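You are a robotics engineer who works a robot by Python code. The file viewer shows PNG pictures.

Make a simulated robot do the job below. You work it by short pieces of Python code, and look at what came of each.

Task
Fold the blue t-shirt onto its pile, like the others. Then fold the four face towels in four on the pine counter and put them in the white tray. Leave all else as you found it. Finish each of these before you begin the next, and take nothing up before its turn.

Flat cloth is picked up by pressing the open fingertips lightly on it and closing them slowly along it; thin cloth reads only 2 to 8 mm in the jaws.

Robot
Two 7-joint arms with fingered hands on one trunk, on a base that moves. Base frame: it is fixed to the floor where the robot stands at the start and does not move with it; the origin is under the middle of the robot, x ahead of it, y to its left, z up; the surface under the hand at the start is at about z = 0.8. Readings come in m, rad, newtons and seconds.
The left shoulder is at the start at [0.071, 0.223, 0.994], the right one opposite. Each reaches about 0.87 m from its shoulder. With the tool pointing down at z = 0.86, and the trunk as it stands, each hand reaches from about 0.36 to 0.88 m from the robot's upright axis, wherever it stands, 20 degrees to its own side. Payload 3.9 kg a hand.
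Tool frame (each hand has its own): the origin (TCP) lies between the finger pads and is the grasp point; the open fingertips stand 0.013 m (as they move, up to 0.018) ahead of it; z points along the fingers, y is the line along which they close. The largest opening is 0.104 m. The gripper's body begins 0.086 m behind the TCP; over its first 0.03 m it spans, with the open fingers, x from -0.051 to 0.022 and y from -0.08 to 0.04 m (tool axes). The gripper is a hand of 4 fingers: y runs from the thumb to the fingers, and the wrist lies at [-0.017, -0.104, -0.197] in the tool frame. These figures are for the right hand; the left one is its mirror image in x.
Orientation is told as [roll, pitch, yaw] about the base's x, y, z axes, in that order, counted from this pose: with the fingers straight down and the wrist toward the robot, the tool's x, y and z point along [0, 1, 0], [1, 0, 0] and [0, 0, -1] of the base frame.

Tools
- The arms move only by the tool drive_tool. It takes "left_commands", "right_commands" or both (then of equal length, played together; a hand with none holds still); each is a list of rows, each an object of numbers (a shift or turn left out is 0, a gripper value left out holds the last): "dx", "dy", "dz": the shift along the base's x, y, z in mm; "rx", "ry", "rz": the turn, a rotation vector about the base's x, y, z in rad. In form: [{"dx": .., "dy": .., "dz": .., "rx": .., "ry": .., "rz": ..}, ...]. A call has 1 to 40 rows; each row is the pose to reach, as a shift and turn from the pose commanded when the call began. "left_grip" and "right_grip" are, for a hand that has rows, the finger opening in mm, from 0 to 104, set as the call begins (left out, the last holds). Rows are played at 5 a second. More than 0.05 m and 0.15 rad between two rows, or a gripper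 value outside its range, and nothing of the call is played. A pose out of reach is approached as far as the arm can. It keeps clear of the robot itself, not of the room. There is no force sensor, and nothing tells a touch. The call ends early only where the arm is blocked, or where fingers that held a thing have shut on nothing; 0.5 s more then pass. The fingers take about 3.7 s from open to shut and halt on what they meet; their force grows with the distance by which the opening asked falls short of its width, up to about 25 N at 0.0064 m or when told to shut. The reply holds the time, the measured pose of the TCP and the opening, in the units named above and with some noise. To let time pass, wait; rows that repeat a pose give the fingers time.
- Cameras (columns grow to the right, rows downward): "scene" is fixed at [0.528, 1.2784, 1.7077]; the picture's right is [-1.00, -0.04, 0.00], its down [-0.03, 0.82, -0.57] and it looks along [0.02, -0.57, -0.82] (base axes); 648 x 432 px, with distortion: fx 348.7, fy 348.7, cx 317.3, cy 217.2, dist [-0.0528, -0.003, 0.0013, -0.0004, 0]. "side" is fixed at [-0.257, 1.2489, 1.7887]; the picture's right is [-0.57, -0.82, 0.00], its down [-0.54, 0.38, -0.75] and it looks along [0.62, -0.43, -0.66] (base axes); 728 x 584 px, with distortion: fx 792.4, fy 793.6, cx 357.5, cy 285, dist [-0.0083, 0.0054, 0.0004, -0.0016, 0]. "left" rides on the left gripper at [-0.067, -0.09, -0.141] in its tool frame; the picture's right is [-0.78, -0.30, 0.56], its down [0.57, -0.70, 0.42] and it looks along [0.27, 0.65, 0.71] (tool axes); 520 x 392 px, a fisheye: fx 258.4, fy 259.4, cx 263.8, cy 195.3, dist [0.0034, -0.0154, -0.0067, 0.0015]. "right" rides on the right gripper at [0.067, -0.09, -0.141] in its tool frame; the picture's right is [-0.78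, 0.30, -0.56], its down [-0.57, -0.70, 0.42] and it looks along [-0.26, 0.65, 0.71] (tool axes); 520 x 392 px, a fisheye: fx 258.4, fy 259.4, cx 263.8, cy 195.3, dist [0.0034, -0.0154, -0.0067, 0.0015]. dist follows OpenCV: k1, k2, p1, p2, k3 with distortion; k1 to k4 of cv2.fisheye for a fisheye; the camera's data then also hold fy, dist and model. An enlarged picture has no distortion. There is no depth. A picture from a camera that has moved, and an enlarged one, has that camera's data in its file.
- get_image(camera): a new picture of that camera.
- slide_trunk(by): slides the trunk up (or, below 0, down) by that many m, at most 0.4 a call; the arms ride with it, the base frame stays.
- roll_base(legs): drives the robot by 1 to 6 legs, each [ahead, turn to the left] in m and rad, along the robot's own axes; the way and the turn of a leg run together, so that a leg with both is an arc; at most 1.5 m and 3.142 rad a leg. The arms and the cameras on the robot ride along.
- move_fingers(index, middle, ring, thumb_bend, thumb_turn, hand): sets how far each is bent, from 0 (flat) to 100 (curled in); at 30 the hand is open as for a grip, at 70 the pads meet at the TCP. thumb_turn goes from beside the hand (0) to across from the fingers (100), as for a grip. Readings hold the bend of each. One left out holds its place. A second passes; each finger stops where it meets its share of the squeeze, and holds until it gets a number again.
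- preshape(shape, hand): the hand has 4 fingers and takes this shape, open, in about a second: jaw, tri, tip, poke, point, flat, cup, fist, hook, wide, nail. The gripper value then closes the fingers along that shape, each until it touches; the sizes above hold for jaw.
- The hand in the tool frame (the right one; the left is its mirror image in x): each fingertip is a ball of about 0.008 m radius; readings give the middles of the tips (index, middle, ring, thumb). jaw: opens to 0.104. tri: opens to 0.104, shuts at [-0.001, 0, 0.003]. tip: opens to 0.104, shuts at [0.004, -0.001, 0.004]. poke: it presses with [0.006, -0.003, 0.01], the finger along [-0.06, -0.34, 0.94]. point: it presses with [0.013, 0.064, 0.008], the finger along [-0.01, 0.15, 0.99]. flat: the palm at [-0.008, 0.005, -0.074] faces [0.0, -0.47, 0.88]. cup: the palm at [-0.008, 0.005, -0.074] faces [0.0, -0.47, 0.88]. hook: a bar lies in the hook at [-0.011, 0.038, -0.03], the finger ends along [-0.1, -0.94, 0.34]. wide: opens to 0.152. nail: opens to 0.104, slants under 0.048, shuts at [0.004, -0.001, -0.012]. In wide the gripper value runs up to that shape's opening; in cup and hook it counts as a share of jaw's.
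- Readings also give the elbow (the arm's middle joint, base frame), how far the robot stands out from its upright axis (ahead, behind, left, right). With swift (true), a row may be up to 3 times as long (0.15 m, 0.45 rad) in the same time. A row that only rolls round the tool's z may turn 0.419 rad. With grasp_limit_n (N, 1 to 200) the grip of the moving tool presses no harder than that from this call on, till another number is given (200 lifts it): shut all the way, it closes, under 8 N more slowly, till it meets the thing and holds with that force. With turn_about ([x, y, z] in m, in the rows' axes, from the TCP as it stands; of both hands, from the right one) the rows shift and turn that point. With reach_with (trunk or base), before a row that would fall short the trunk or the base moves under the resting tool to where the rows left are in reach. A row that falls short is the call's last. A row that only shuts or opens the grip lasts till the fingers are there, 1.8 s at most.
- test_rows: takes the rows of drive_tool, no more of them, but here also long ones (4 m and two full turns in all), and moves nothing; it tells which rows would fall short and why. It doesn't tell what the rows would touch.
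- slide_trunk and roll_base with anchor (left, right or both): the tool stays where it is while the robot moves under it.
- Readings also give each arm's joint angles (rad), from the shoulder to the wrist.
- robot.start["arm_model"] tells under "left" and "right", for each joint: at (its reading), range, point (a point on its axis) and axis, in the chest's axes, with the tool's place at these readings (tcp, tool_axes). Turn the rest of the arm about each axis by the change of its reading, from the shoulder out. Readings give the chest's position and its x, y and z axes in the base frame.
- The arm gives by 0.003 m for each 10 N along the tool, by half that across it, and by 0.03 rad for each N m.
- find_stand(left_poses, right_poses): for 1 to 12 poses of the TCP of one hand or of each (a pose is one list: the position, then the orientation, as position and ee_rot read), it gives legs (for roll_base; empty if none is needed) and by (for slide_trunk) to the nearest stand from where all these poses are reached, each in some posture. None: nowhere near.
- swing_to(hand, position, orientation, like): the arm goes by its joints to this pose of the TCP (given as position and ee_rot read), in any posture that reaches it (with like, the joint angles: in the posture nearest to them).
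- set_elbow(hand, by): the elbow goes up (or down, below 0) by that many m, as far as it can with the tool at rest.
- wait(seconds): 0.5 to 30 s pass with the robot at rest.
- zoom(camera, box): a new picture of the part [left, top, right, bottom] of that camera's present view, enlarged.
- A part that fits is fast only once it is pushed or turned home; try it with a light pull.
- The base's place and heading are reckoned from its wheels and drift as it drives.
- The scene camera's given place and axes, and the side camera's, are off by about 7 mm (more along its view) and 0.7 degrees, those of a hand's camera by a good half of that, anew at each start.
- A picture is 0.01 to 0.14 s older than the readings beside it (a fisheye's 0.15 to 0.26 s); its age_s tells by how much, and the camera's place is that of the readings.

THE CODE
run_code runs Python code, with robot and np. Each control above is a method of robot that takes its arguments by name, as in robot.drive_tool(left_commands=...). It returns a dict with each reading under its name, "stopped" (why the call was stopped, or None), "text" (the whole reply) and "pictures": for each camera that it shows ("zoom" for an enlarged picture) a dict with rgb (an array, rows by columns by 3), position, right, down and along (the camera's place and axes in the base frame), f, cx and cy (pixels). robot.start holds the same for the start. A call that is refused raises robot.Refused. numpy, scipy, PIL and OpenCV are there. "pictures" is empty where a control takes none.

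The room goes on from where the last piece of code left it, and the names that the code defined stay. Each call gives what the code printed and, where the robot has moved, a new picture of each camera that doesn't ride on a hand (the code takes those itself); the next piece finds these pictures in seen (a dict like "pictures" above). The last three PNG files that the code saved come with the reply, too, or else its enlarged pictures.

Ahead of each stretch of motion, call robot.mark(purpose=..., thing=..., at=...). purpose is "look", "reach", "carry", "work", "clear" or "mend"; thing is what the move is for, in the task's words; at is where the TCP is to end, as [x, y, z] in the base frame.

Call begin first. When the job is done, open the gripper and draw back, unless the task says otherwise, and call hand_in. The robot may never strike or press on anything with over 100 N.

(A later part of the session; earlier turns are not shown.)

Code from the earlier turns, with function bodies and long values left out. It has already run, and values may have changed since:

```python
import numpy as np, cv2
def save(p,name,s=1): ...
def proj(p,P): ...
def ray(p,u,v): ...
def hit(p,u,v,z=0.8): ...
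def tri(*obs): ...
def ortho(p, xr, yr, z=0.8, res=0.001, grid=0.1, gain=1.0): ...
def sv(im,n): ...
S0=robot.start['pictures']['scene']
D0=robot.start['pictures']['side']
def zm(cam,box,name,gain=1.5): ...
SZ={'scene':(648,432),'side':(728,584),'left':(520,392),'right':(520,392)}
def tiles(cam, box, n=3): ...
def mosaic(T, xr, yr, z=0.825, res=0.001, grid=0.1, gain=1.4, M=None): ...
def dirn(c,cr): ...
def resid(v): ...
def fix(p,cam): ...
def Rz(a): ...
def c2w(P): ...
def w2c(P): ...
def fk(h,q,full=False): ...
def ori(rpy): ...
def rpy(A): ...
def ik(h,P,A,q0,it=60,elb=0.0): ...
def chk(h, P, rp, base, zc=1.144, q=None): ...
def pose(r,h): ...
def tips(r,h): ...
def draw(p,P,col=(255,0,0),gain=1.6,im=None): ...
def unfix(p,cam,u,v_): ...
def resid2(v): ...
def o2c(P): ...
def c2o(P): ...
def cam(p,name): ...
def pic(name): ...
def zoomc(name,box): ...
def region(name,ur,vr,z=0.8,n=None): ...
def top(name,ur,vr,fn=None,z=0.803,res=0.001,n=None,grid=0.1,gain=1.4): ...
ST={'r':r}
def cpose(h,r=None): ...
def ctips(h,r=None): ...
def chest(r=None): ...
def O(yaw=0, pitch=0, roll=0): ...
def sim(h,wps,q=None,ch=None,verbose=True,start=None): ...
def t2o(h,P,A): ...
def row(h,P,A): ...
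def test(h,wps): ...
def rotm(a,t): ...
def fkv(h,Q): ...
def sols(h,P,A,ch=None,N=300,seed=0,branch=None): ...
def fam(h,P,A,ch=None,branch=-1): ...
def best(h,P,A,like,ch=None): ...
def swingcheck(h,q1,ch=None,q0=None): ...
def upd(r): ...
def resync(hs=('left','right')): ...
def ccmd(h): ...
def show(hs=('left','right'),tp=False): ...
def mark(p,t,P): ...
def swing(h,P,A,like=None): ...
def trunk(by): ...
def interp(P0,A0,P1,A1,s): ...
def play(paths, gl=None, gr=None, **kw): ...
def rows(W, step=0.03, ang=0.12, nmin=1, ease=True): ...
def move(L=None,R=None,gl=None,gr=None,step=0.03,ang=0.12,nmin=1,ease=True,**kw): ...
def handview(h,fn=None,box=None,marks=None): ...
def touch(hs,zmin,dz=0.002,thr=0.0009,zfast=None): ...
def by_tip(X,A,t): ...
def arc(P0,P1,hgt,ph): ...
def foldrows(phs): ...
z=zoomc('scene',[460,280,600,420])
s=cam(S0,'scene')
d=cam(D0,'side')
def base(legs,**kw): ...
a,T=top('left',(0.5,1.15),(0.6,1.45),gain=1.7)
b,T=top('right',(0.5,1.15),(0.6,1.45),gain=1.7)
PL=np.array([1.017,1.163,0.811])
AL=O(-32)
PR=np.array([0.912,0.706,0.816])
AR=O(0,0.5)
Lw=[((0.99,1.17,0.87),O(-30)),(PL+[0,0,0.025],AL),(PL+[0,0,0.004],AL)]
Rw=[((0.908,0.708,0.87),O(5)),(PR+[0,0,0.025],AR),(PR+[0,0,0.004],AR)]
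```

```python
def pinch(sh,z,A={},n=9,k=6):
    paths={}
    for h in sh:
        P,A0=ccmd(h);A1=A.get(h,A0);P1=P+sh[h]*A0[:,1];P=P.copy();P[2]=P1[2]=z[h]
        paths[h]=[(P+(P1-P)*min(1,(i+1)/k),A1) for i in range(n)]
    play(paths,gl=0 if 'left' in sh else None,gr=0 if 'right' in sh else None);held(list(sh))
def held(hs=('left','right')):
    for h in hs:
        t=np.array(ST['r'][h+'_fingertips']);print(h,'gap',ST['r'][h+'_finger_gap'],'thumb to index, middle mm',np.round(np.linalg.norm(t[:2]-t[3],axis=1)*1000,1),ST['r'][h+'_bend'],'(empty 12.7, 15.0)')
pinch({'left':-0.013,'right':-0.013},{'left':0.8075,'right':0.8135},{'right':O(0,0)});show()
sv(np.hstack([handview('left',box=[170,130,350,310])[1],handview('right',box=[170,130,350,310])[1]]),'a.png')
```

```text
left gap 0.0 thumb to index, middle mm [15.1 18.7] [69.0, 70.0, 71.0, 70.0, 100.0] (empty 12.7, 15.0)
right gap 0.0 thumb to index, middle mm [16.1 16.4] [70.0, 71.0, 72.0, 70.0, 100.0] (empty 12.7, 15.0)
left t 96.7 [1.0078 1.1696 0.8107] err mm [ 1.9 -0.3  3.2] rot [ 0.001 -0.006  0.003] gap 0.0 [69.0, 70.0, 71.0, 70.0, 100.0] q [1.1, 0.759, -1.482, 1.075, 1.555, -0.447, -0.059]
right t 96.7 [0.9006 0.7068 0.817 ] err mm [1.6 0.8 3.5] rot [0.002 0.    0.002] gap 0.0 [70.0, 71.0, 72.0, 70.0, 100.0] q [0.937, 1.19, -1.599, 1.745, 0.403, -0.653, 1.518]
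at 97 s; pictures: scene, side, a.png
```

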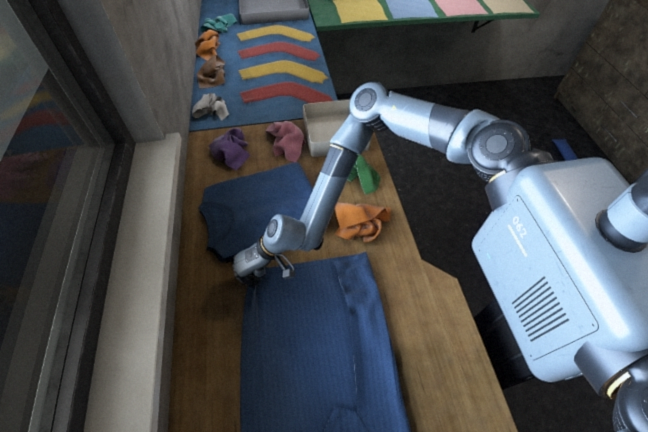

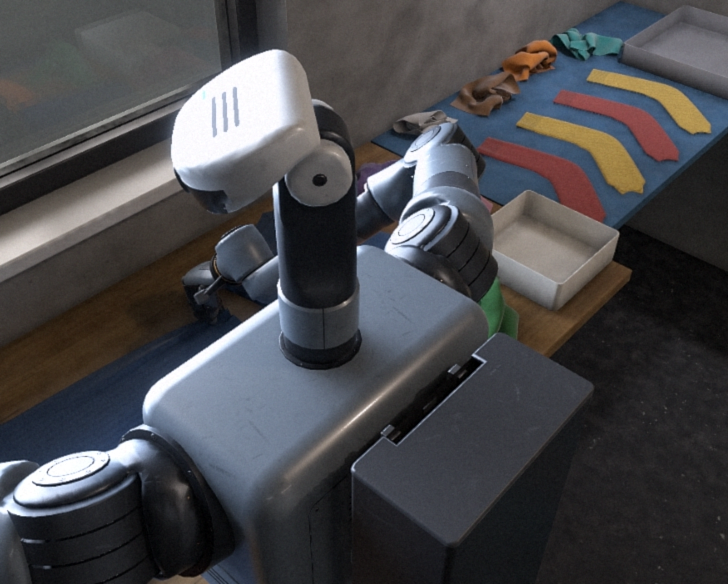

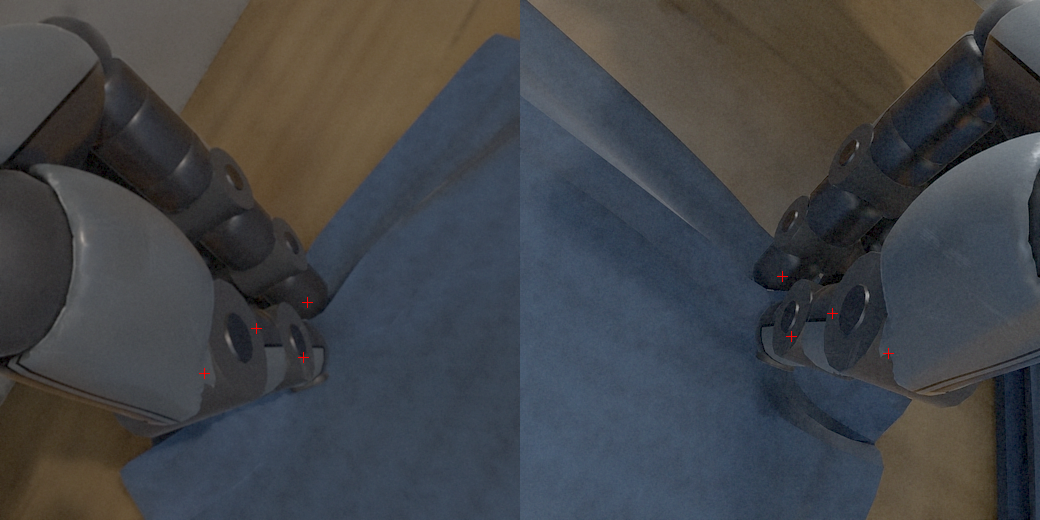

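```python
PL0=np.array([1.006,1.170,0.811]);PL1=np.array([0.705,1.172,0.827]);PR0=np.array([0.899,0.706,0.817]);PR1=np.array([0.80,0.706,0.826])
def foldrows(phs):
    return {'left':[(arc(PL0,PL1,0.118,p),O(-32+64*(1-np.cos(p))/2)) for p in phs],'right':[(arc(PR0,PR1,0.038,p),O(0)) for p in phs]}
fr=foldrows(np.radians(np.arange(10,181,10)))
test('left',fr['left']);test('right',fr['right'])
mark('work','blue t-shirt',PL1)
play(foldrows(np.radians([4,10,18,27,36,45,54,63,72,81,90])));held()
sv(np.hstack([handview('left',box=[130,0,520,390])[1],handview('right',box=[0,0,390,390])[1]]),'a.png')
```

```text
left every row is in reach
left fingertips at the last pose, as now bent (base frame): [[0.48, 1.291, 0.821], [0.467, 1.304, 0.821], [0.452, 1.314, 0.825], [0.464, 1.287, 0.822]]
right every row is in reach
right fingertips at the last pose, as now bent (base frame): [[0.665, 0.859, 0.821], [0.668, 0.841, 0.82], [0.669, 0.823, 0.824], [0.654, 0.849, 0.821]]
left gap 0.0 thumb to index, middle mm [13.3 14.3] [69.0, 70.0, 72.0, 70.0, 100.0] (empty 12.7, 15.0)
right gap 0.0 thumb to index, middle mm [16.1 17. ] [70.0, 70.0, 72.0, 70.0, 100.0] (empty 12.7, 15.0)
at 100 s; pictures: scene, side, a.png
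```

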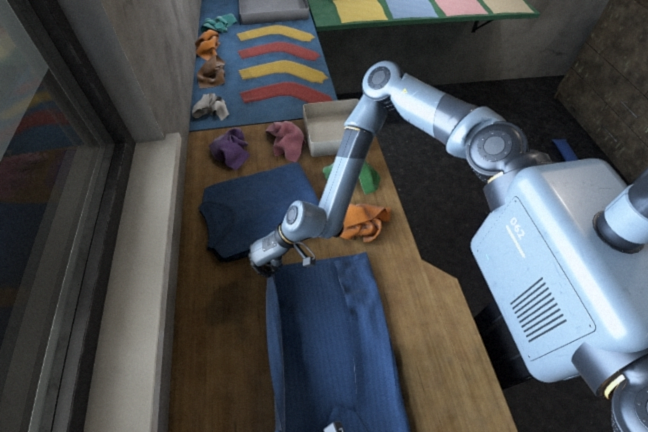

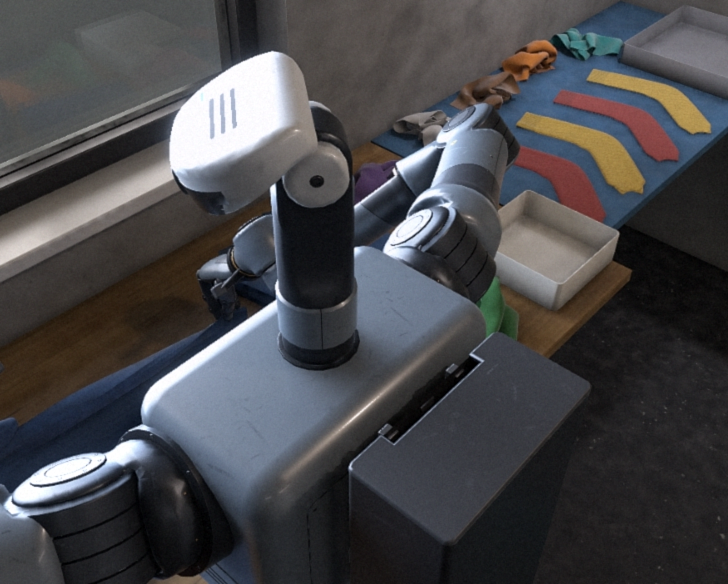

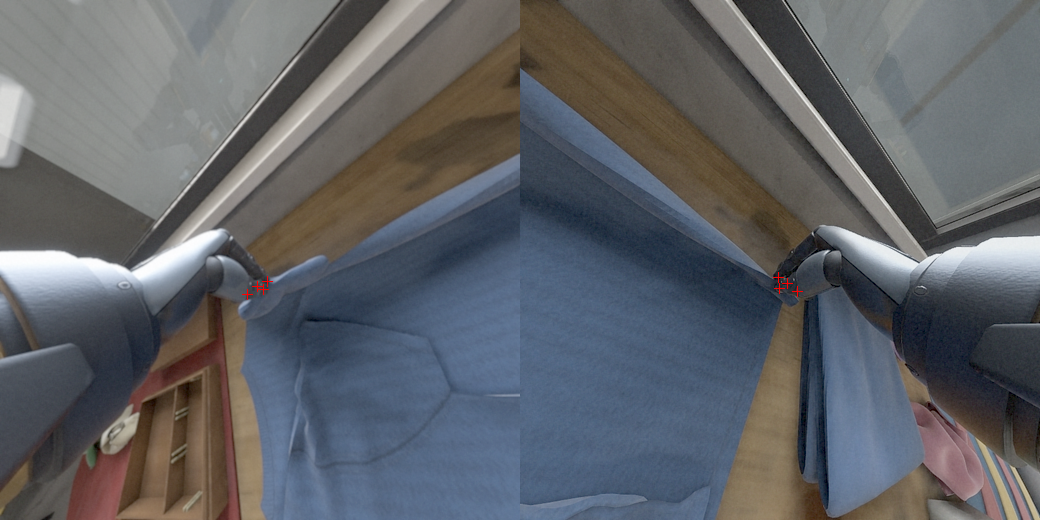

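```python
p=pic('right');u=proj(p,cpose('left')[0]-[0,0,0.04]);print(u)
z=zoomc('right',[max(u[0]-55,0),max(u[1]-55,0),u[0]+55,u[1]+55]);a=draw(z,ctips('left'),gain=2)
b=handview('left',box=[190,150,330,290])[1]
sv(np.hstack([a,b]),'a.png')
```

```text
[-10000. -10000.]
Traceback (most recent call last):
  File "code44", line 3, in <module>
    z=zoomc('right',[max(u[0]-55,0),max(u[1]-55,0),u[0]+55,u[1]+55]);a=draw(z,ctips('left'),gain=2)
  File "code14", line 23, in zoomc
    def zoomc(name,box):return cam(robot.zoom(camera=name,box=[int(b) for b in box])['pictures']['zoom'],name)
                                   ~~~~~~~~~~^^^^^^^^^^^^^^^^^^^^^^^^^^^^^^^^^^^^^^^
Refused: -9945 is not a number from 0 to 520
at 100 s; pictures: none, as the robot has not moved
```

```python
def look(name,P,half,gain=1.8,marks=None):
    p=pic(name);u=proj(p,np.array(P,float));W_,H_=SZ[name]
    if u[0]<-100: print(name,'not in view');return None,np.zeros((10,10,3),np.uint8)
    hx=half*(W_/H_ if name in('scene','side') else 1)
    x=np.clip(u[0],hx,W_-hx);y=np.clip(u[1],half,H_-half)
    z=zoomc(name,[x-hx,y-half,x+hx,y+half])
    im=draw(z,np.vstack([ctips('left'),ctips('right')]),gain=gain)
    if marks is not None:draw(z,np.array(marks,float),(0,255,0),im=im)
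    return z,im
def side_by(*ims):
    h=max(i.shape[0] for i in ims);return np.hstack([np.pad(i,((0,h-i.shape[0]),(0,0),(0,0))) for i in ims])
sv(side_by(handview('left',box=[190,140,350,300])[1],look('side',cpose('left')[0],90,2.2)[1],look('right',(0.85,1.0,0.85),70)[1]),'a.png')
```

```text
at 100 s; pictures: a.png
```

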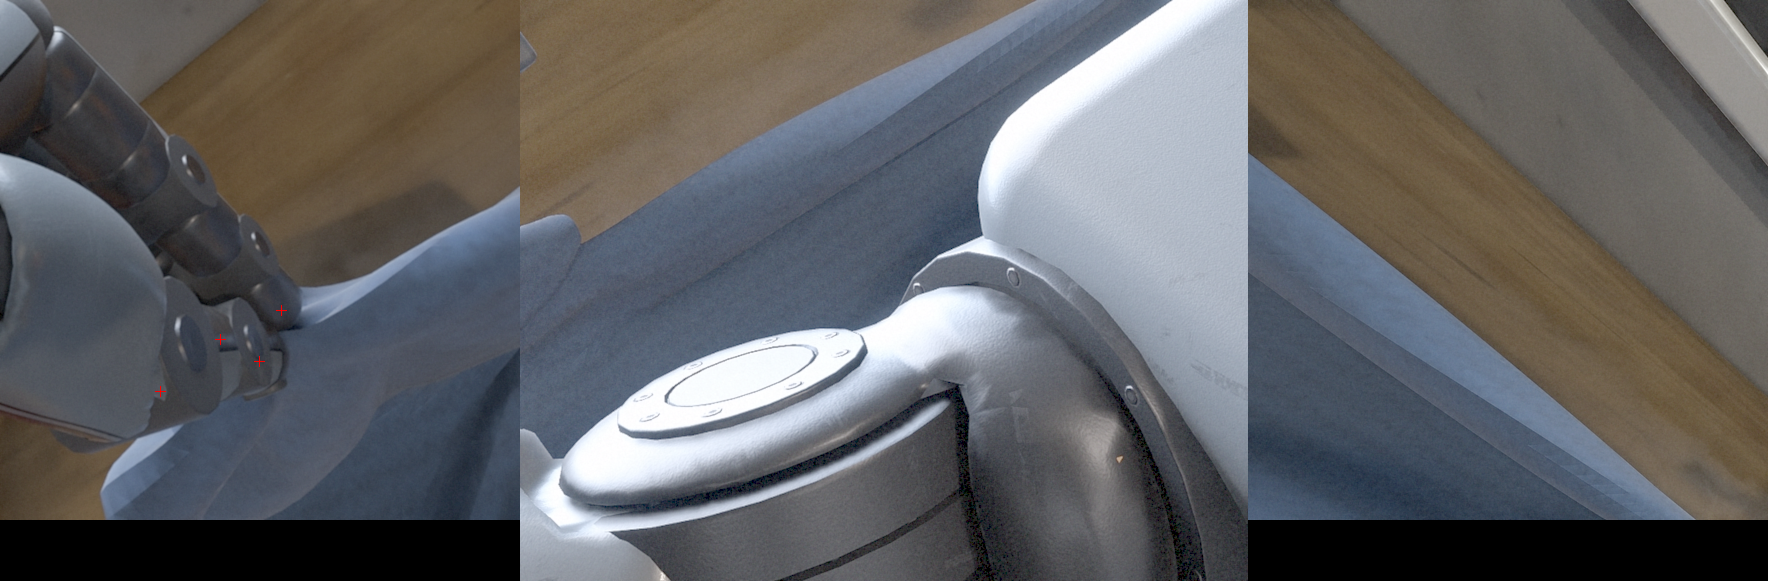

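```python
play(foldrows(np.radians([95,103,112,121,130,139,148,157,165,172,177,180])));held()
sv(np.hstack([handview('left',box=[130,60,430,360])[1],handview('right',box=[90,60,390,360])[1]]),'a.png')
im,T=top('scene',(0.5,1.15),(0.4,1.25),'o2.png')
a,T=top('left',(0.5,1.15),(0.6,1.45),gain=1.7)
b,T=top('right',(0.5,1.15),(0.6,1.45),gain=1.7)
sv(np.vstack([a,b]),'o1.png')
```

```text
left gap 0.0 thumb to index, middle mm [13.3 14.3] [69.0, 70.0, 72.0, 70.0, 100.0] (empty 12.7, 15.0)
right gap 0.0 thumb to index, middle mm [16.1 17. ] [70.0, 70.0, 72.0, 70.0, 100.0] (empty 12.7, 15.0)
at 103 s; pictures: scene, side, a.png, o2.png, o1.png
```

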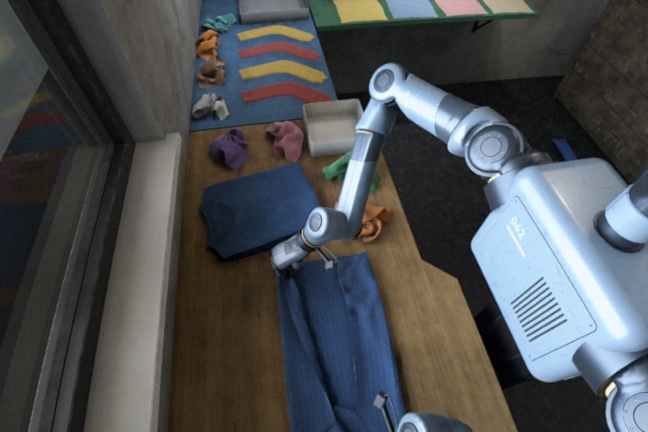

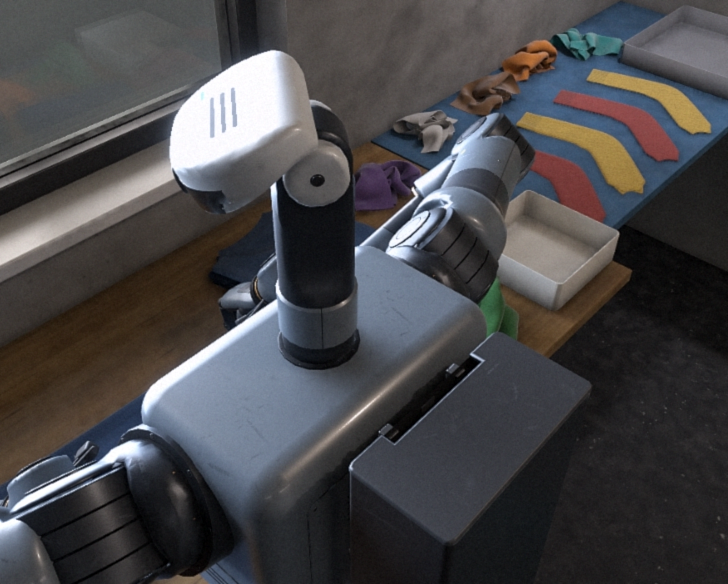

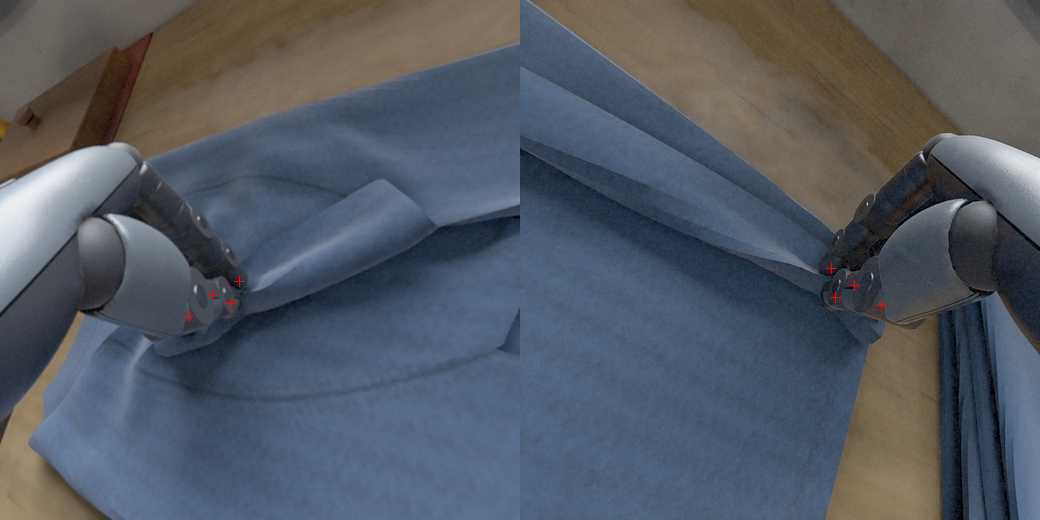

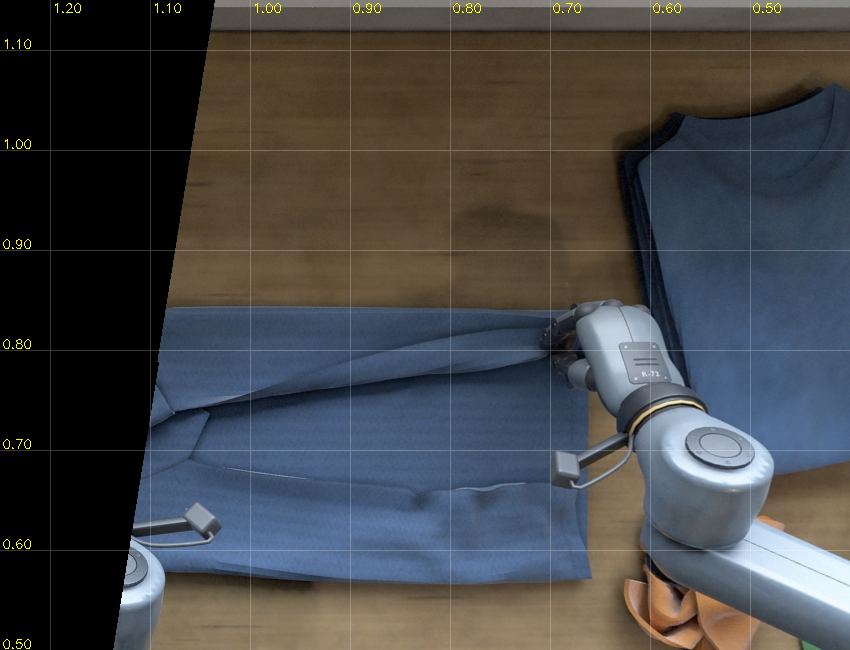

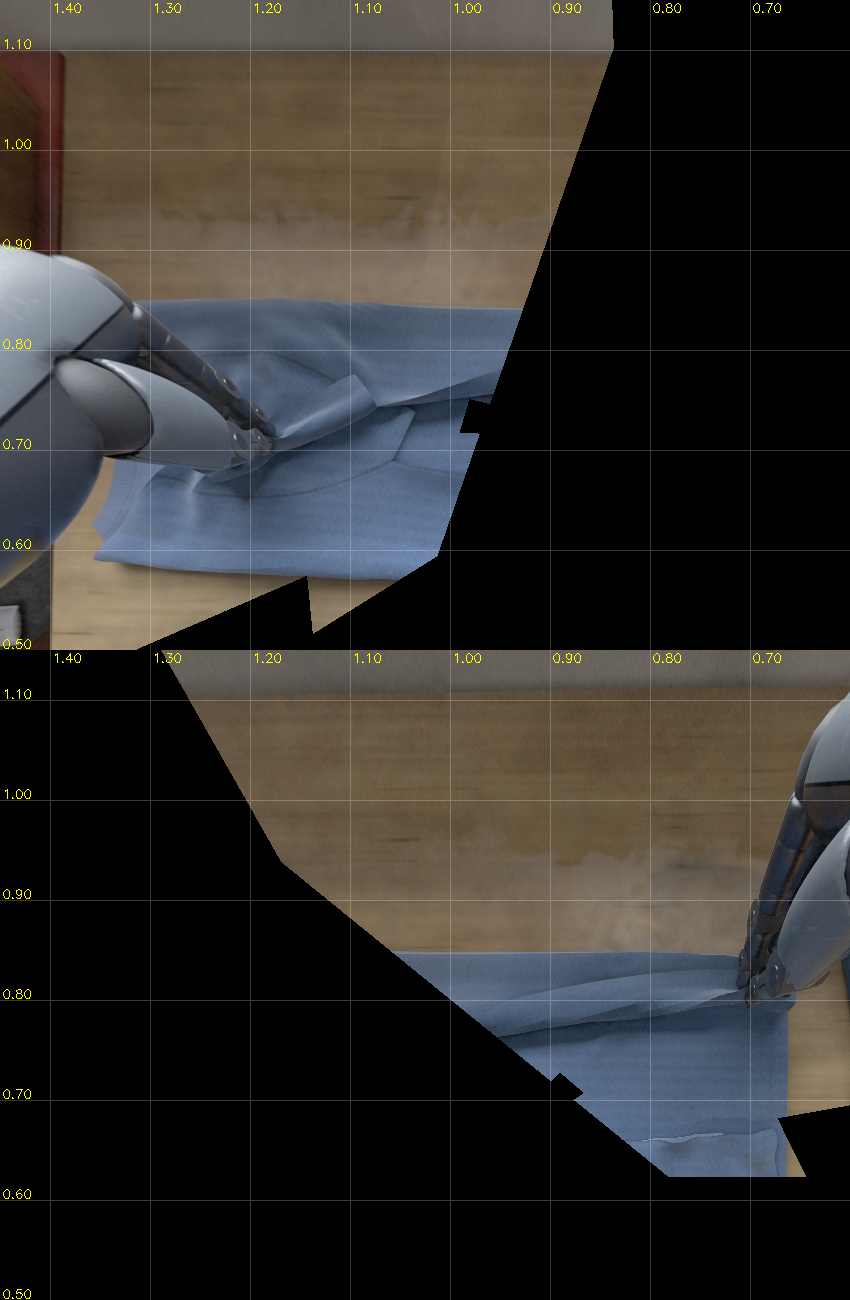

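```python
def Oy(yaw,lean):  # lean about the tool's own x: >0 lowers the fingers, raises the thumb
    return Rz(np.radians(yaw))@O(0,lean)
mark('work','blue t-shirt',(0.65,1.14,0.87))
f0=[0,0.003,0.004];f1=[0,0.022,0.004]
FL=np.array([0.7075,1.1735,0.8235]);FR=np.array([0.803,0.706,0.8225]);dL=-np.array([np.cos(np.radians(32)),np.sin(np.radians(32)),0]);dR=np.array([-1.,0,0])
move(L=[by_tip(FL,Oy(32,12),f1)],R=[by_tip(FR,Oy(0,12),f1)],gl=30,gr=30,nmin=6,ease=False)
move(L=[by_tip(FL+0.04*dL,Oy(32,12),f1),by_tip(FL+0.055*dL+[0,0,0.015],Oy(32,12),f1),((0.67,1.15,0.92),O(10))],
     R=[by_tip(FR+0.042*dR,Oy(0,12),f1),by_tip(FR+0.057*dR+[0,0,0.015],Oy(0,12),f1),((0.72,0.72,0.92),O(10))],step=0.015);show()
im,T=top('scene',(0.5,1.15),(0.4,1.25),'o2.png')
a,T=top('left',(0.5,1.0),(0.6,1.45),gain=1.7)
b,T=top('right',(0.5,1.0),(0.6,1.45),gain=1.7)
sv(np.vstack([a,b]),'o1.png')
sv(np.hstack([handview('left',box=[130,60,430,360])[1],handview('right',box=[90,60,390,360])[1]]),'a.png')
```

```text
left t 108.5 [0.6711 1.1495 0.9181] err mm [ 1.1 -0.5 -1.9] rot [-0.004  0.001 -0.002] gap 0.03 [59.0, 59.0, 58.0, 60.0, 100.0] q [-0.422, 0.23, -0.504, 2.512, -0.323, -1.482, 0.524]
right t 108.5 [0.7213 0.7198 0.9189] err mm [ 1.3 -0.2 -1.1] rot [-0.001  0.005  0.002] gap 0.0312 [59.0, 59.0, 58.0, 58.0, 100.0] q [0.97, 1.791, -1.747, 2.513, 0.173, -0.693, 1.55]
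at 109 s; pictures: scene, side, o2.png, o1.png, a.png
```

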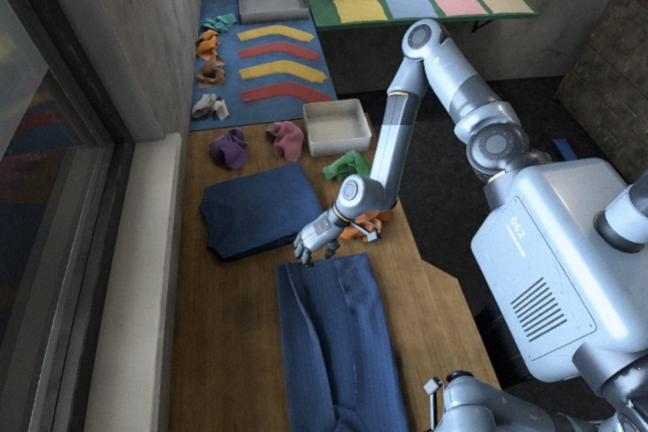

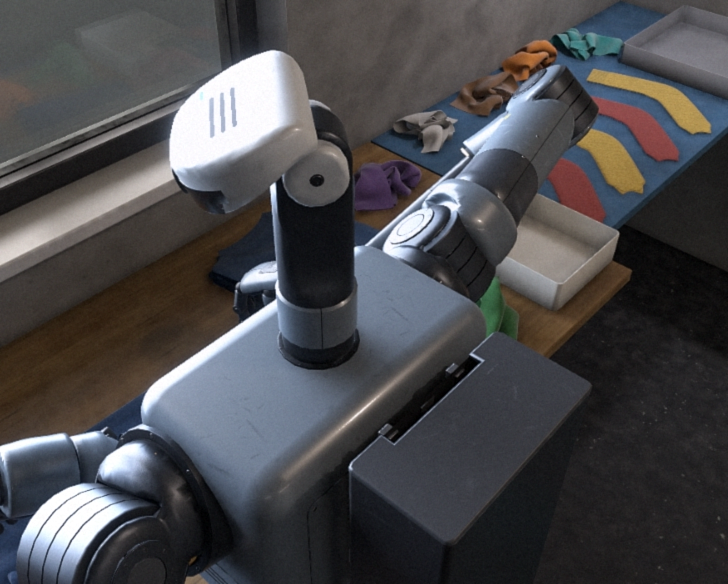

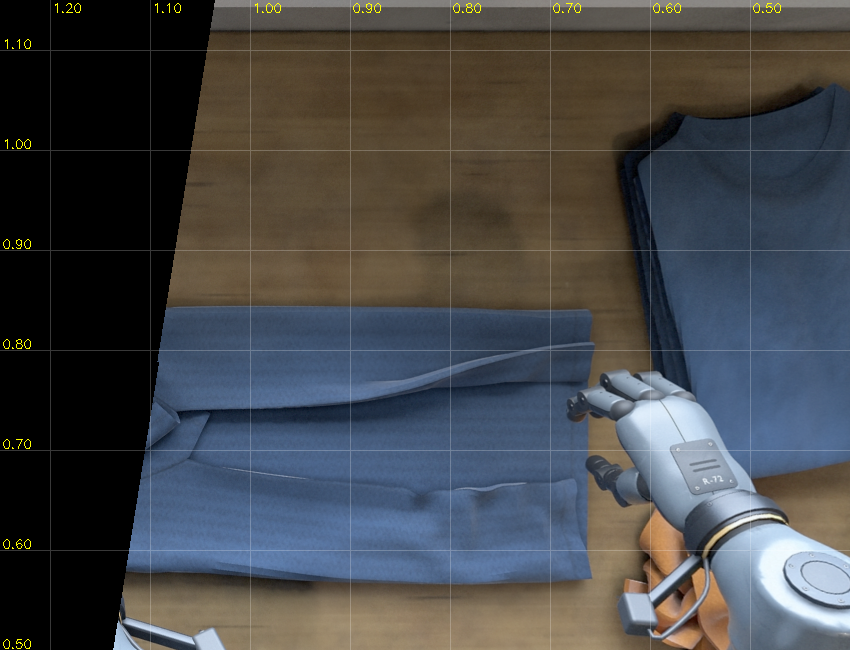

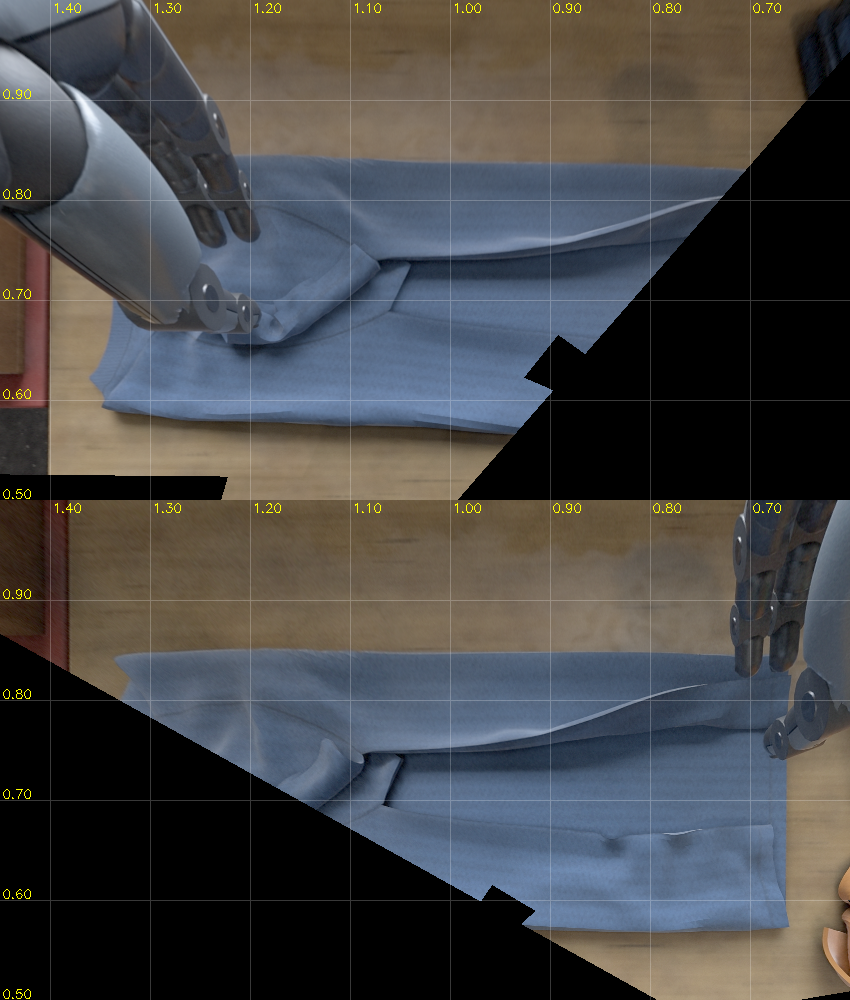

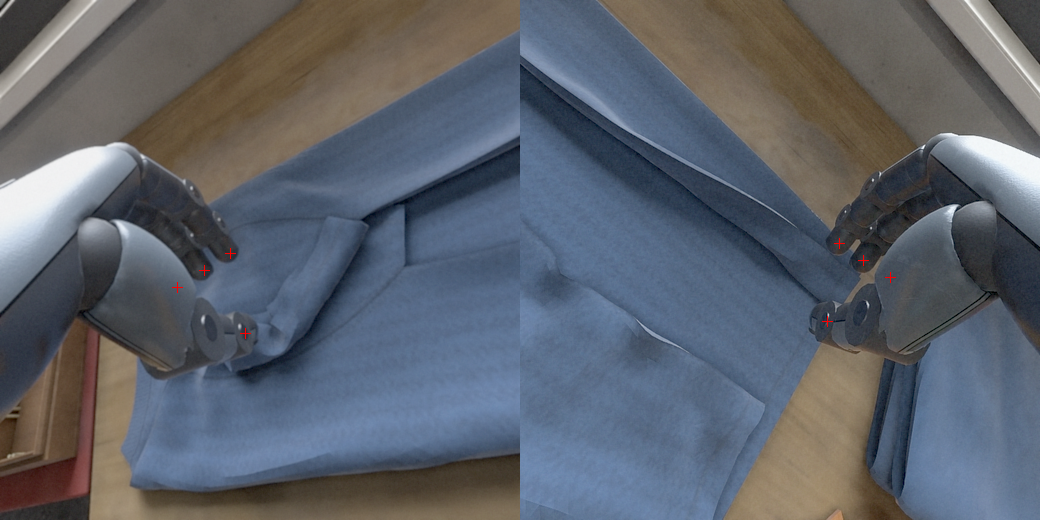

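```python
fam('left',(0.815,0.70,0.815),O(-70));fam('left',(0.815,1.35,0.83),O(-70));fam('left',(0.815,1.04,0.82),O(-90))
fam('right',(0.60,0.70,0.82),O(85));fam('right',(0.60,1.35,0.83),O(85));fam('right',(0.60,1.04,0.82),O(-90));fam('right',(0.60,1.04,0.82),O(-65));fam('right',(0.60,1.04,1.2),O(-80))
```

```text
left (0.815, 0.7, 0.815) 79
     [ 1.76 -0.21 -2.22  1.    2.33 -0.15 -0.06] [0.63 1.01 1.24] margin 0.19
     [ 1.33 -0.   -1.7   1.07  1.26 -0.48  0.28] [0.64 1.09 1.15] margin 0.40
     [ 1.3  -0.   -1.66  1.06  1.23 -0.51  0.26] [0.64 1.09 1.15] margin 0.40
     [ 0.98 -0.08 -1.23  1.02  0.9  -0.78  0.01] [0.6  1.09 1.08] margin 0.32
     [ 0.74 -0.3  -0.79  0.94  0.53 -0.96 -0.28] [0.55 1.05 1.05] margin 0.10
left (0.815, 1.35, 0.83) 99
     [ 1.6   1.07 -2.54  1.19 -2.84 -0.85 -2.07] [0.6  1.36 1.3 ] margin 0.02
     [ 1.18  1.35 -1.75  1.37  2.65 -0.8  -1.62] [0.53 1.42 1.26] margin 0.22
     [ 0.87  1.38 -1.3   1.42  2.35 -0.86 -1.45] [0.5  1.44 1.22] margin 0.51
     [ 0.55  1.3  -0.85  1.45  2.07 -0.98 -1.32] [0.48 1.44 1.18] margin 0.79
     [ 0.35  1.16 -0.51  1.46  1.84 -1.12 -1.25] [0.46 1.43 1.13] margin 0.89
     [ 0.28  1.05 -0.34  1.46  1.7  -1.22 -1.23] [0.45 1.42 1.1 ] margin 0.79
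     [ 0.25  0.58  0.16  1.44  1.17 -1.62 -1.29] [0.46 1.34 1.02] margin 0.39
     [ 0.42  0.22  0.56  1.39  0.66 -1.88 -1.51] [0.51 1.25 1.  ] margin 0.12
     [ 0.98 -0.03  1.43  1.21 -0.33 -1.91 -2.07] [0.62 1.16 1.08] margin 0.10
     [ 1.23  0.03  1.86  1.13 -0.74 -1.77 -2.26] [0.65 1.16 1.14] margin 0.24
     [ 1.32  0.09  2.03  1.11 -0.91 -1.69 -2.32] [0.66 1.17 1.16] margin 0.31
     [ 1.53  0.3   2.51  1.06 -1.38 -1.45 -2.41] [0.67 1.21 1.23] margin 0.06
left (0.815, 1.04, 0.82) 93
     [ 1.78  0.54 -2.43  1.4  -2.75 -0.54 -1.97] [0.67 1.21 1.31] margin 0.11
     [ 1.31  0.91 -1.73  1.67  2.12 -0.54 -1.03] [0.62 1.33 1.23] margin 0.74
     [ 1.24  0.93 -1.64  1.68  2.02 -0.59 -0.97] [0.62 1.34 1.21] margin 0.84
     [ 0.65  0.78 -0.91  1.68  1.47 -1.04 -0.86] [0.55 1.35 1.08] margin 0.83
     [ 0.52  0.65 -0.72  1.67  1.32 -1.2  -0.9 ] [0.53 1.32 1.05] margin 0.81
     [ 0.33  0.17 -0.27  1.62  0.86 -1.6  -1.1 ] [0.49 1.21 0.98] margin 0.41
     [ 0.36 -0.27  0.12  1.54  0.38 -1.81 -1.42] [0.49 1.1  0.99] margin 0.13
right (0.6, 0.7, 0.82) 62
     [ 1.47  1.69 -2.32  2.34  2.12 -0.28 -1.38] [0.47 0.46 1.31] margin 0.18
     [ 1.11  1.75 -1.94  2.37  1.96 -0.34 -1.26] [0.45 0.45 1.3 ] margin 0.15
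     [ 0.51  1.76 -1.3   2.38  1.88 -0.42 -1.18] [0.42 0.45 1.28] margin 0.14
     [ 0.22  1.74 -1.    2.37  1.84 -0.46 -1.16] [0.41 0.44 1.27] margin 0.14
     [-0.28  1.6  -0.45  2.35  1.71 -0.62 -1.1 ] [0.37 0.44 1.23] margin 0.17
     [-0.49  0.39  0.08  2.31  1.07 -1.66 -1.27] [0.26 0.62 0.99] margin 0.20
     [-0.44  0.18  0.14  2.3   0.93 -1.83 -1.37] [0.27 0.68 0.97] margin 0.18
     [ 2.96  2.19  2.51  2.26  1.71 -0.57 -1.19] [0.39 0.45 1.25] margin 0.01
right (0.6, 1.35, 0.83) 21
     [ 1.31 -0.35 -1.71  1.09  0.99 -0.6   0.53] [0.59 0.91 1.14] margin 0.06
     [ 1.29 -0.35 -1.7   1.09  0.98 -0.61  0.51] [0.59 0.91 1.14] margin 0.06
right (0.6, 1.04, 0.82) 21
     [ 1.59 -0.05 -1.86  1.68  1.72 -1.59 -2.68] [0.65 0.86 1.22] margin 0.32
     [ 1.25  0.02 -1.7   1.69  1.42 -1.88 -2.68] [0.65 0.82 1.14] margin 0.12
right (0.6, 1.04, 0.82) 28
     [ 1.79 -0.12 -1.97  1.81  1.63 -1.43 -2.91] [0.64 0.89 1.26] margin 0.09
     [-0.26 -0.38 -1.1   1.44 -0.97 -1.96  1.99] [0.32 0.86 0.98] margin 0.02
right (0.6, 1.04, 1.2) 28
     [ 2.97  0.31 -1.84  1.82  2.8  -1.61  2.8 ] [0.43 0.85 1.54] margin 0.00
     [ 2.35  0.43 -1.36  1.89  2.41 -1.93 -3.  ] [0.59 0.8  1.48] margin 0.00
at 109 s; pictures: none, as the robot has not moved
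```

```python
f1=[0,0.022,0.004]
AL=Oy(15,10);AR=Oy(0,10)
Lw=[by_tip((0.735,1.16,0.88),AL,f1),by_tip((0.738,1.165,0.835),AL,f1),by_tip((0.728,1.16,0.824),AL,f1),by_tip((0.668,1.125,0.824),AL,f1),by_tip((0.66,1.115,0.86),Oy(0,5),f1)]
Rw=[by_tip((0.82,0.725,0.88),AR,f1),by_tip((0.832,0.725,0.84),AR,f1),by_tip((0.822,0.725,0.827),AR,f1),by_tip((0.752,0.725,0.825),AR,f1),by_tip((0.735,0.72,0.865),Oy(10,5),f1)]
test('left',Lw);test('right',Rw)
mark('work','blue t-shirt',Rw[-1][0])
move(L=Lw,R=Rw,step=0.018);show()
im,T=top('scene',(0.5,1.15),(0.4,1.25),'o2.png')
sv(np.hstack([handview('left',box=[130,60,430,360])[1],handview('right',box=[90,60,390,360])[1]]),'a.png')
```

```text
left every row is in reach
left fingertips at the last pose, as now bent (base frame): [[0.443, 1.219, 0.859], [0.439, 1.238, 0.86], [0.435, 1.258, 0.862], [0.396, 1.218, 0.864]]
right every row is in reach
right fingertips at the last pose, as now bent (base frame): [[0.594, 0.86, 0.864], [0.601, 0.842, 0.864], [0.609, 0.823, 0.867], [0.554, 0.834, 0.869]]
left t 112.9 [0.6397 1.1154 0.8645] err mm [ 1.3  0.4 -1.4] rot [ 0.     0.004 -0.001] gap 0.03 [59.0, 59.0, 58.0, 60.0, 100.0] q [-0.496, 0.318, -0.593, 2.449, -0.258, -1.375, 0.489]
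right t 112.9 [0.7159 0.7157 0.8703] err mm [ 2.1 -0.5 -0.6] rot [0.001 0.004 0.   ] gap 0.0312 [59.0, 59.0, 58.0, 58.0, 100.0] q [0.923, 1.669, -1.766, 2.403, 0.197, -0.698, 1.538]
at 113 s; pictures: scene, side, o2.png, a.png
```

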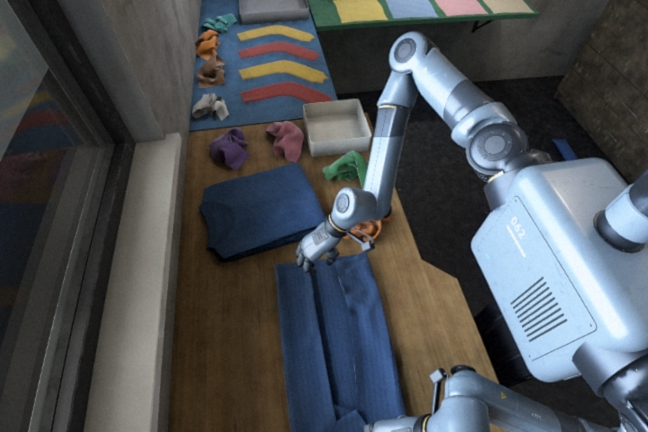

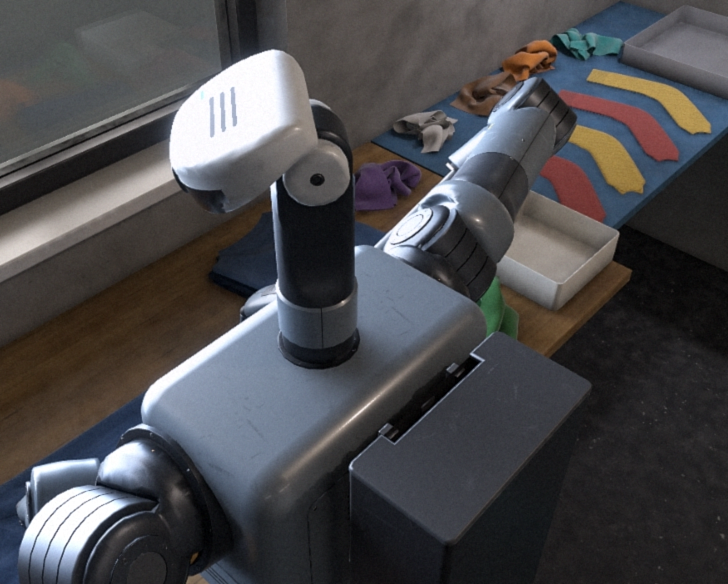

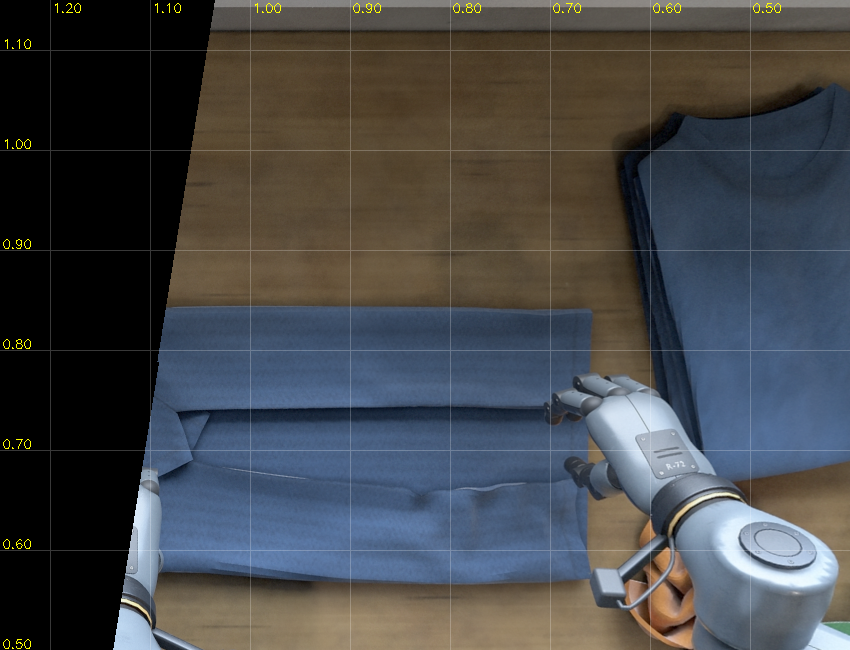

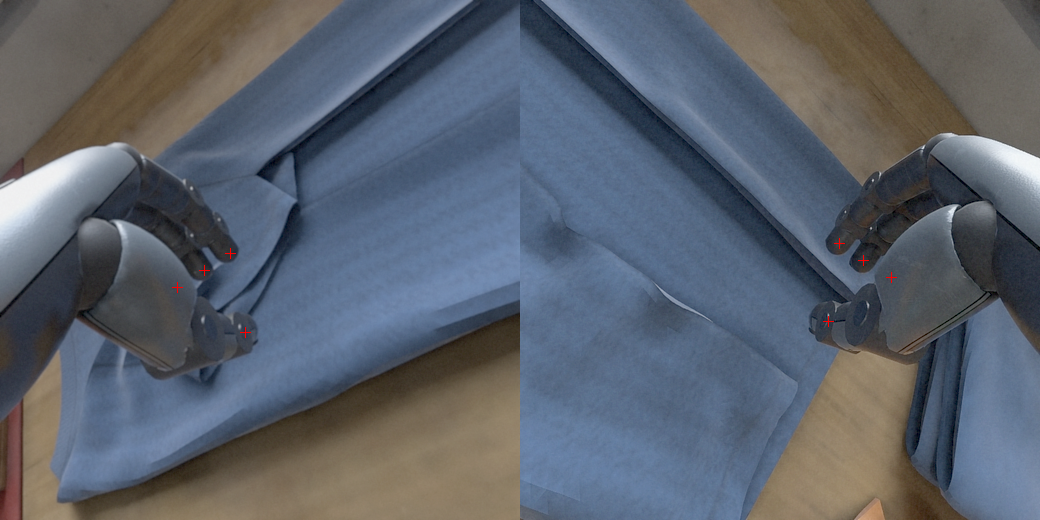

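```python
PL=np.array([0.80,0.707,0.812]);AL=O(-82);PR=np.array([0.607,0.716,0.8175]);AR=O(85)
Lw=[((0.74,0.98,0.90),O(-40)),(PL+[0,0.02,0.06],AL),(PL+[0,0,0.02],AL),(PL+[0,0,0.003],AL)]
Rw=[((0.66,0.70,0.89),O(50)),(PR+[0,0,0.05],AR),(PR+[0,0,0.02],AR),(PR+[0,0,0.003],AR)]
PL0=np.array([0.80,0.722,0.812]);PL1=np.array([0.80,1.305,0.835]);PR0=np.array([0.608,0.73,0.8175]);PR1=np.array([0.612,1.313,0.84])
def foldrows(phs):
    return {'left':[(arc(PL0,PL1,0.21,p),AL) for p in phs],'right':[(arc(PR0,PR1,0.21,p),AR) for p in phs]}
fr=foldrows(np.radians(np.arange(15,181,15)))
test('left',Lw+fr['left']);test('right',Rw+fr['right'])
t=robot.test_rows(left_commands=[row('left',*x) for x in Lw+fr['left']],right_commands=[row('right',*x) for x in Rw+fr['right']]);print(t['text'])
```

```text
left every row is in reach
left fingertips at the last pose, as now bent (base frame): [[0.539, 1.415, 0.83], [0.557, 1.422, 0.831], [0.576, 1.429, 0.833], [0.531, 1.462, 0.831]]
right right hand would fall short: row 6, 7, 8, 9, 10, 11, 12, 13, 14, 15, 16 (row 6: joint 4, 6 at its end (1 is at the shoulder); short by 0.021 m and 0.0 rad; the last pose is in reach with the trunk moved by -0.15 m; with reach_with the robot looks for a place from which the rows are in reach)
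right fingertips at the last pose, as now bent (base frame): [[0.343, 1.43, 0.835], [0.363, 1.433, 0.835], [0.383, 1.435, 0.838], [0.358, 1.385, 0.836]]
right hand would fall short: row 6, 7, 8, 9, 10, 11, 12, 13 (row 6: joint 4, 6 at its end (1 is at the shoulder); short by 0.021 m and 0.0 rad; the last pose is in reach with the trunk moved by -0.15 m; with reach_with the robot looks for a place from which the rows are in reach)
left fingertips at the last pose, as now bent (base frame): [[0.539, 1.415, 0.83], [0.557, 1.422, 0.831], [0.576, 1.429, 0.833], [0.531, 1.462, 0.831]]
right fingertips at the last pose, as now bent (base frame): [[0.343, 1.43, 0.835], [0.363, 1.433, 0.835], [0.383, 1.435, 0.838], [0.358, 1.385, 0.836]]
at 113 s; pictures: scene, side
```

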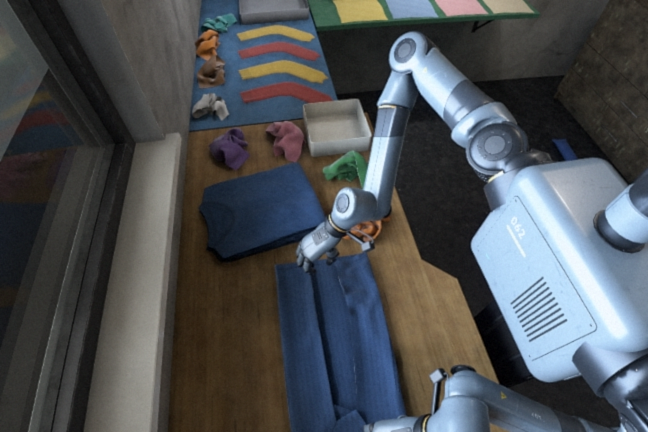

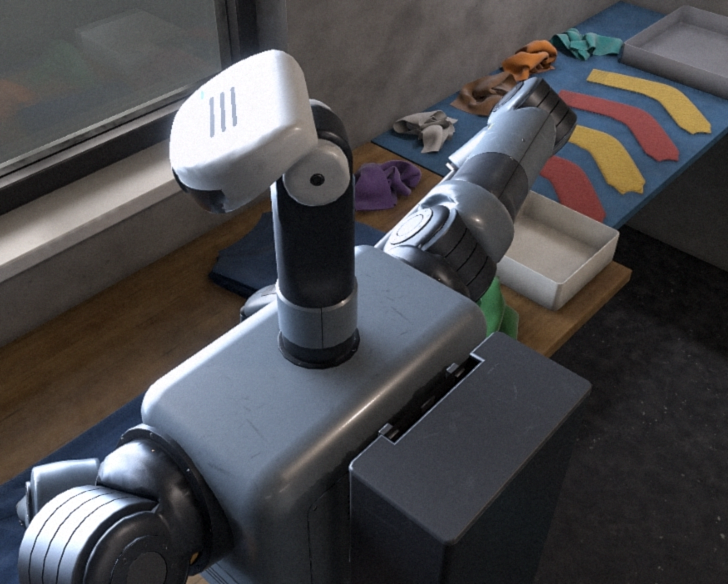

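```python
def foldrows(phs):
    return {'left':[(arc(PL0,PL1,0.17,p),O(-82,8*np.sin(p))) for p in phs],'right':[(arc(PR0,PR1,0.17,p),O(85,np.interp(np.degrees(p),[0,30,80,130,180],[0,18,22,8,0]))) for p in phs]}
fr=foldrows(np.radians(np.arange(10,181,10)))
t=robot.test_rows(left_commands=[row('left',*x) for x in Lw+fr['left']],right_commands=[row('right',*x) for x in Rw+fr['right']]);print(t['text'])
```

```text
every row is in reach
left fingertips at the last pose, as now bent (base frame): [[0.539, 1.415, 0.83], [0.557, 1.422, 0.831], [0.576, 1.429, 0.833], [0.531, 1.462, 0.831]]
right fingertips at the last pose, as now bent (base frame): [[0.343, 1.43, 0.835], [0.363, 1.433, 0.835], [0.383, 1.435, 0.838], [0.358, 1.385, 0.836]]
at 113 s; pictures: scene, side
```

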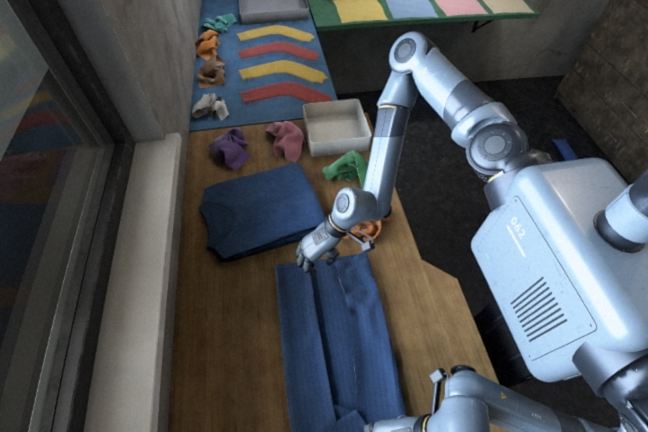

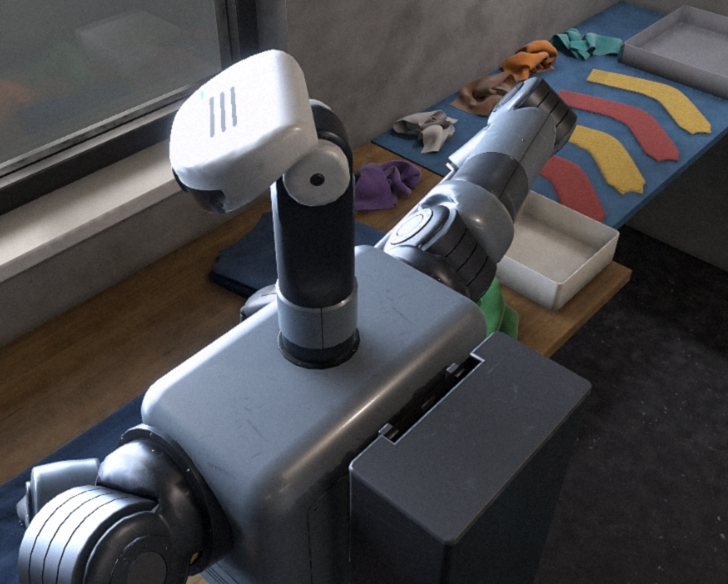

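```python
mark('reach','blue t-shirt',PL)
move(L=Lw,R=Rw,gl=46,gr=46,step=0.035);show()
touch(['left','right'],0.804,dz=0.005,thr=0.0012)
sv(np.hstack([handview('left')[1],handview('right')[1]]),'a.png')
```

```text
left t 116.8 [0.8015 0.7076 0.814 ] err mm [ 1.5  0.6 -1. ] rot [0. 0. 0.] gap 0.0458 [52.0, 52.0, 52.0, 54.0, 100.0] q [1.019, -0.059, -1.23, 1.021, 1.124, -0.796, -0.298]
right t 116.8 [0.6094 0.7163 0.8204] err mm [ 2.4  0.3 -0.1] rot [ 0.002 -0.    -0.004] gap 0.0452 [53.0, 53.0, 52.0, 54.0, 100.0] q [1.314, 1.665, -2.145, 2.347, 1.96, -0.281, -1.197]
left cmd 0.8100 err 3.2 [53.0, 53.0, 52.0, 52.0, 100.0] 0.0448 [0.0041 0.0042 0.0002 0.0032] t 117.6
right cmd 0.8155 err 2.1 [53.0, 53.0, 52.0, 54.0, 100.0] 0.0454 [0.0033 0.0032 0.0005 0.0037] t 117.6
at 118 s; pictures: scene, side, a.png
```

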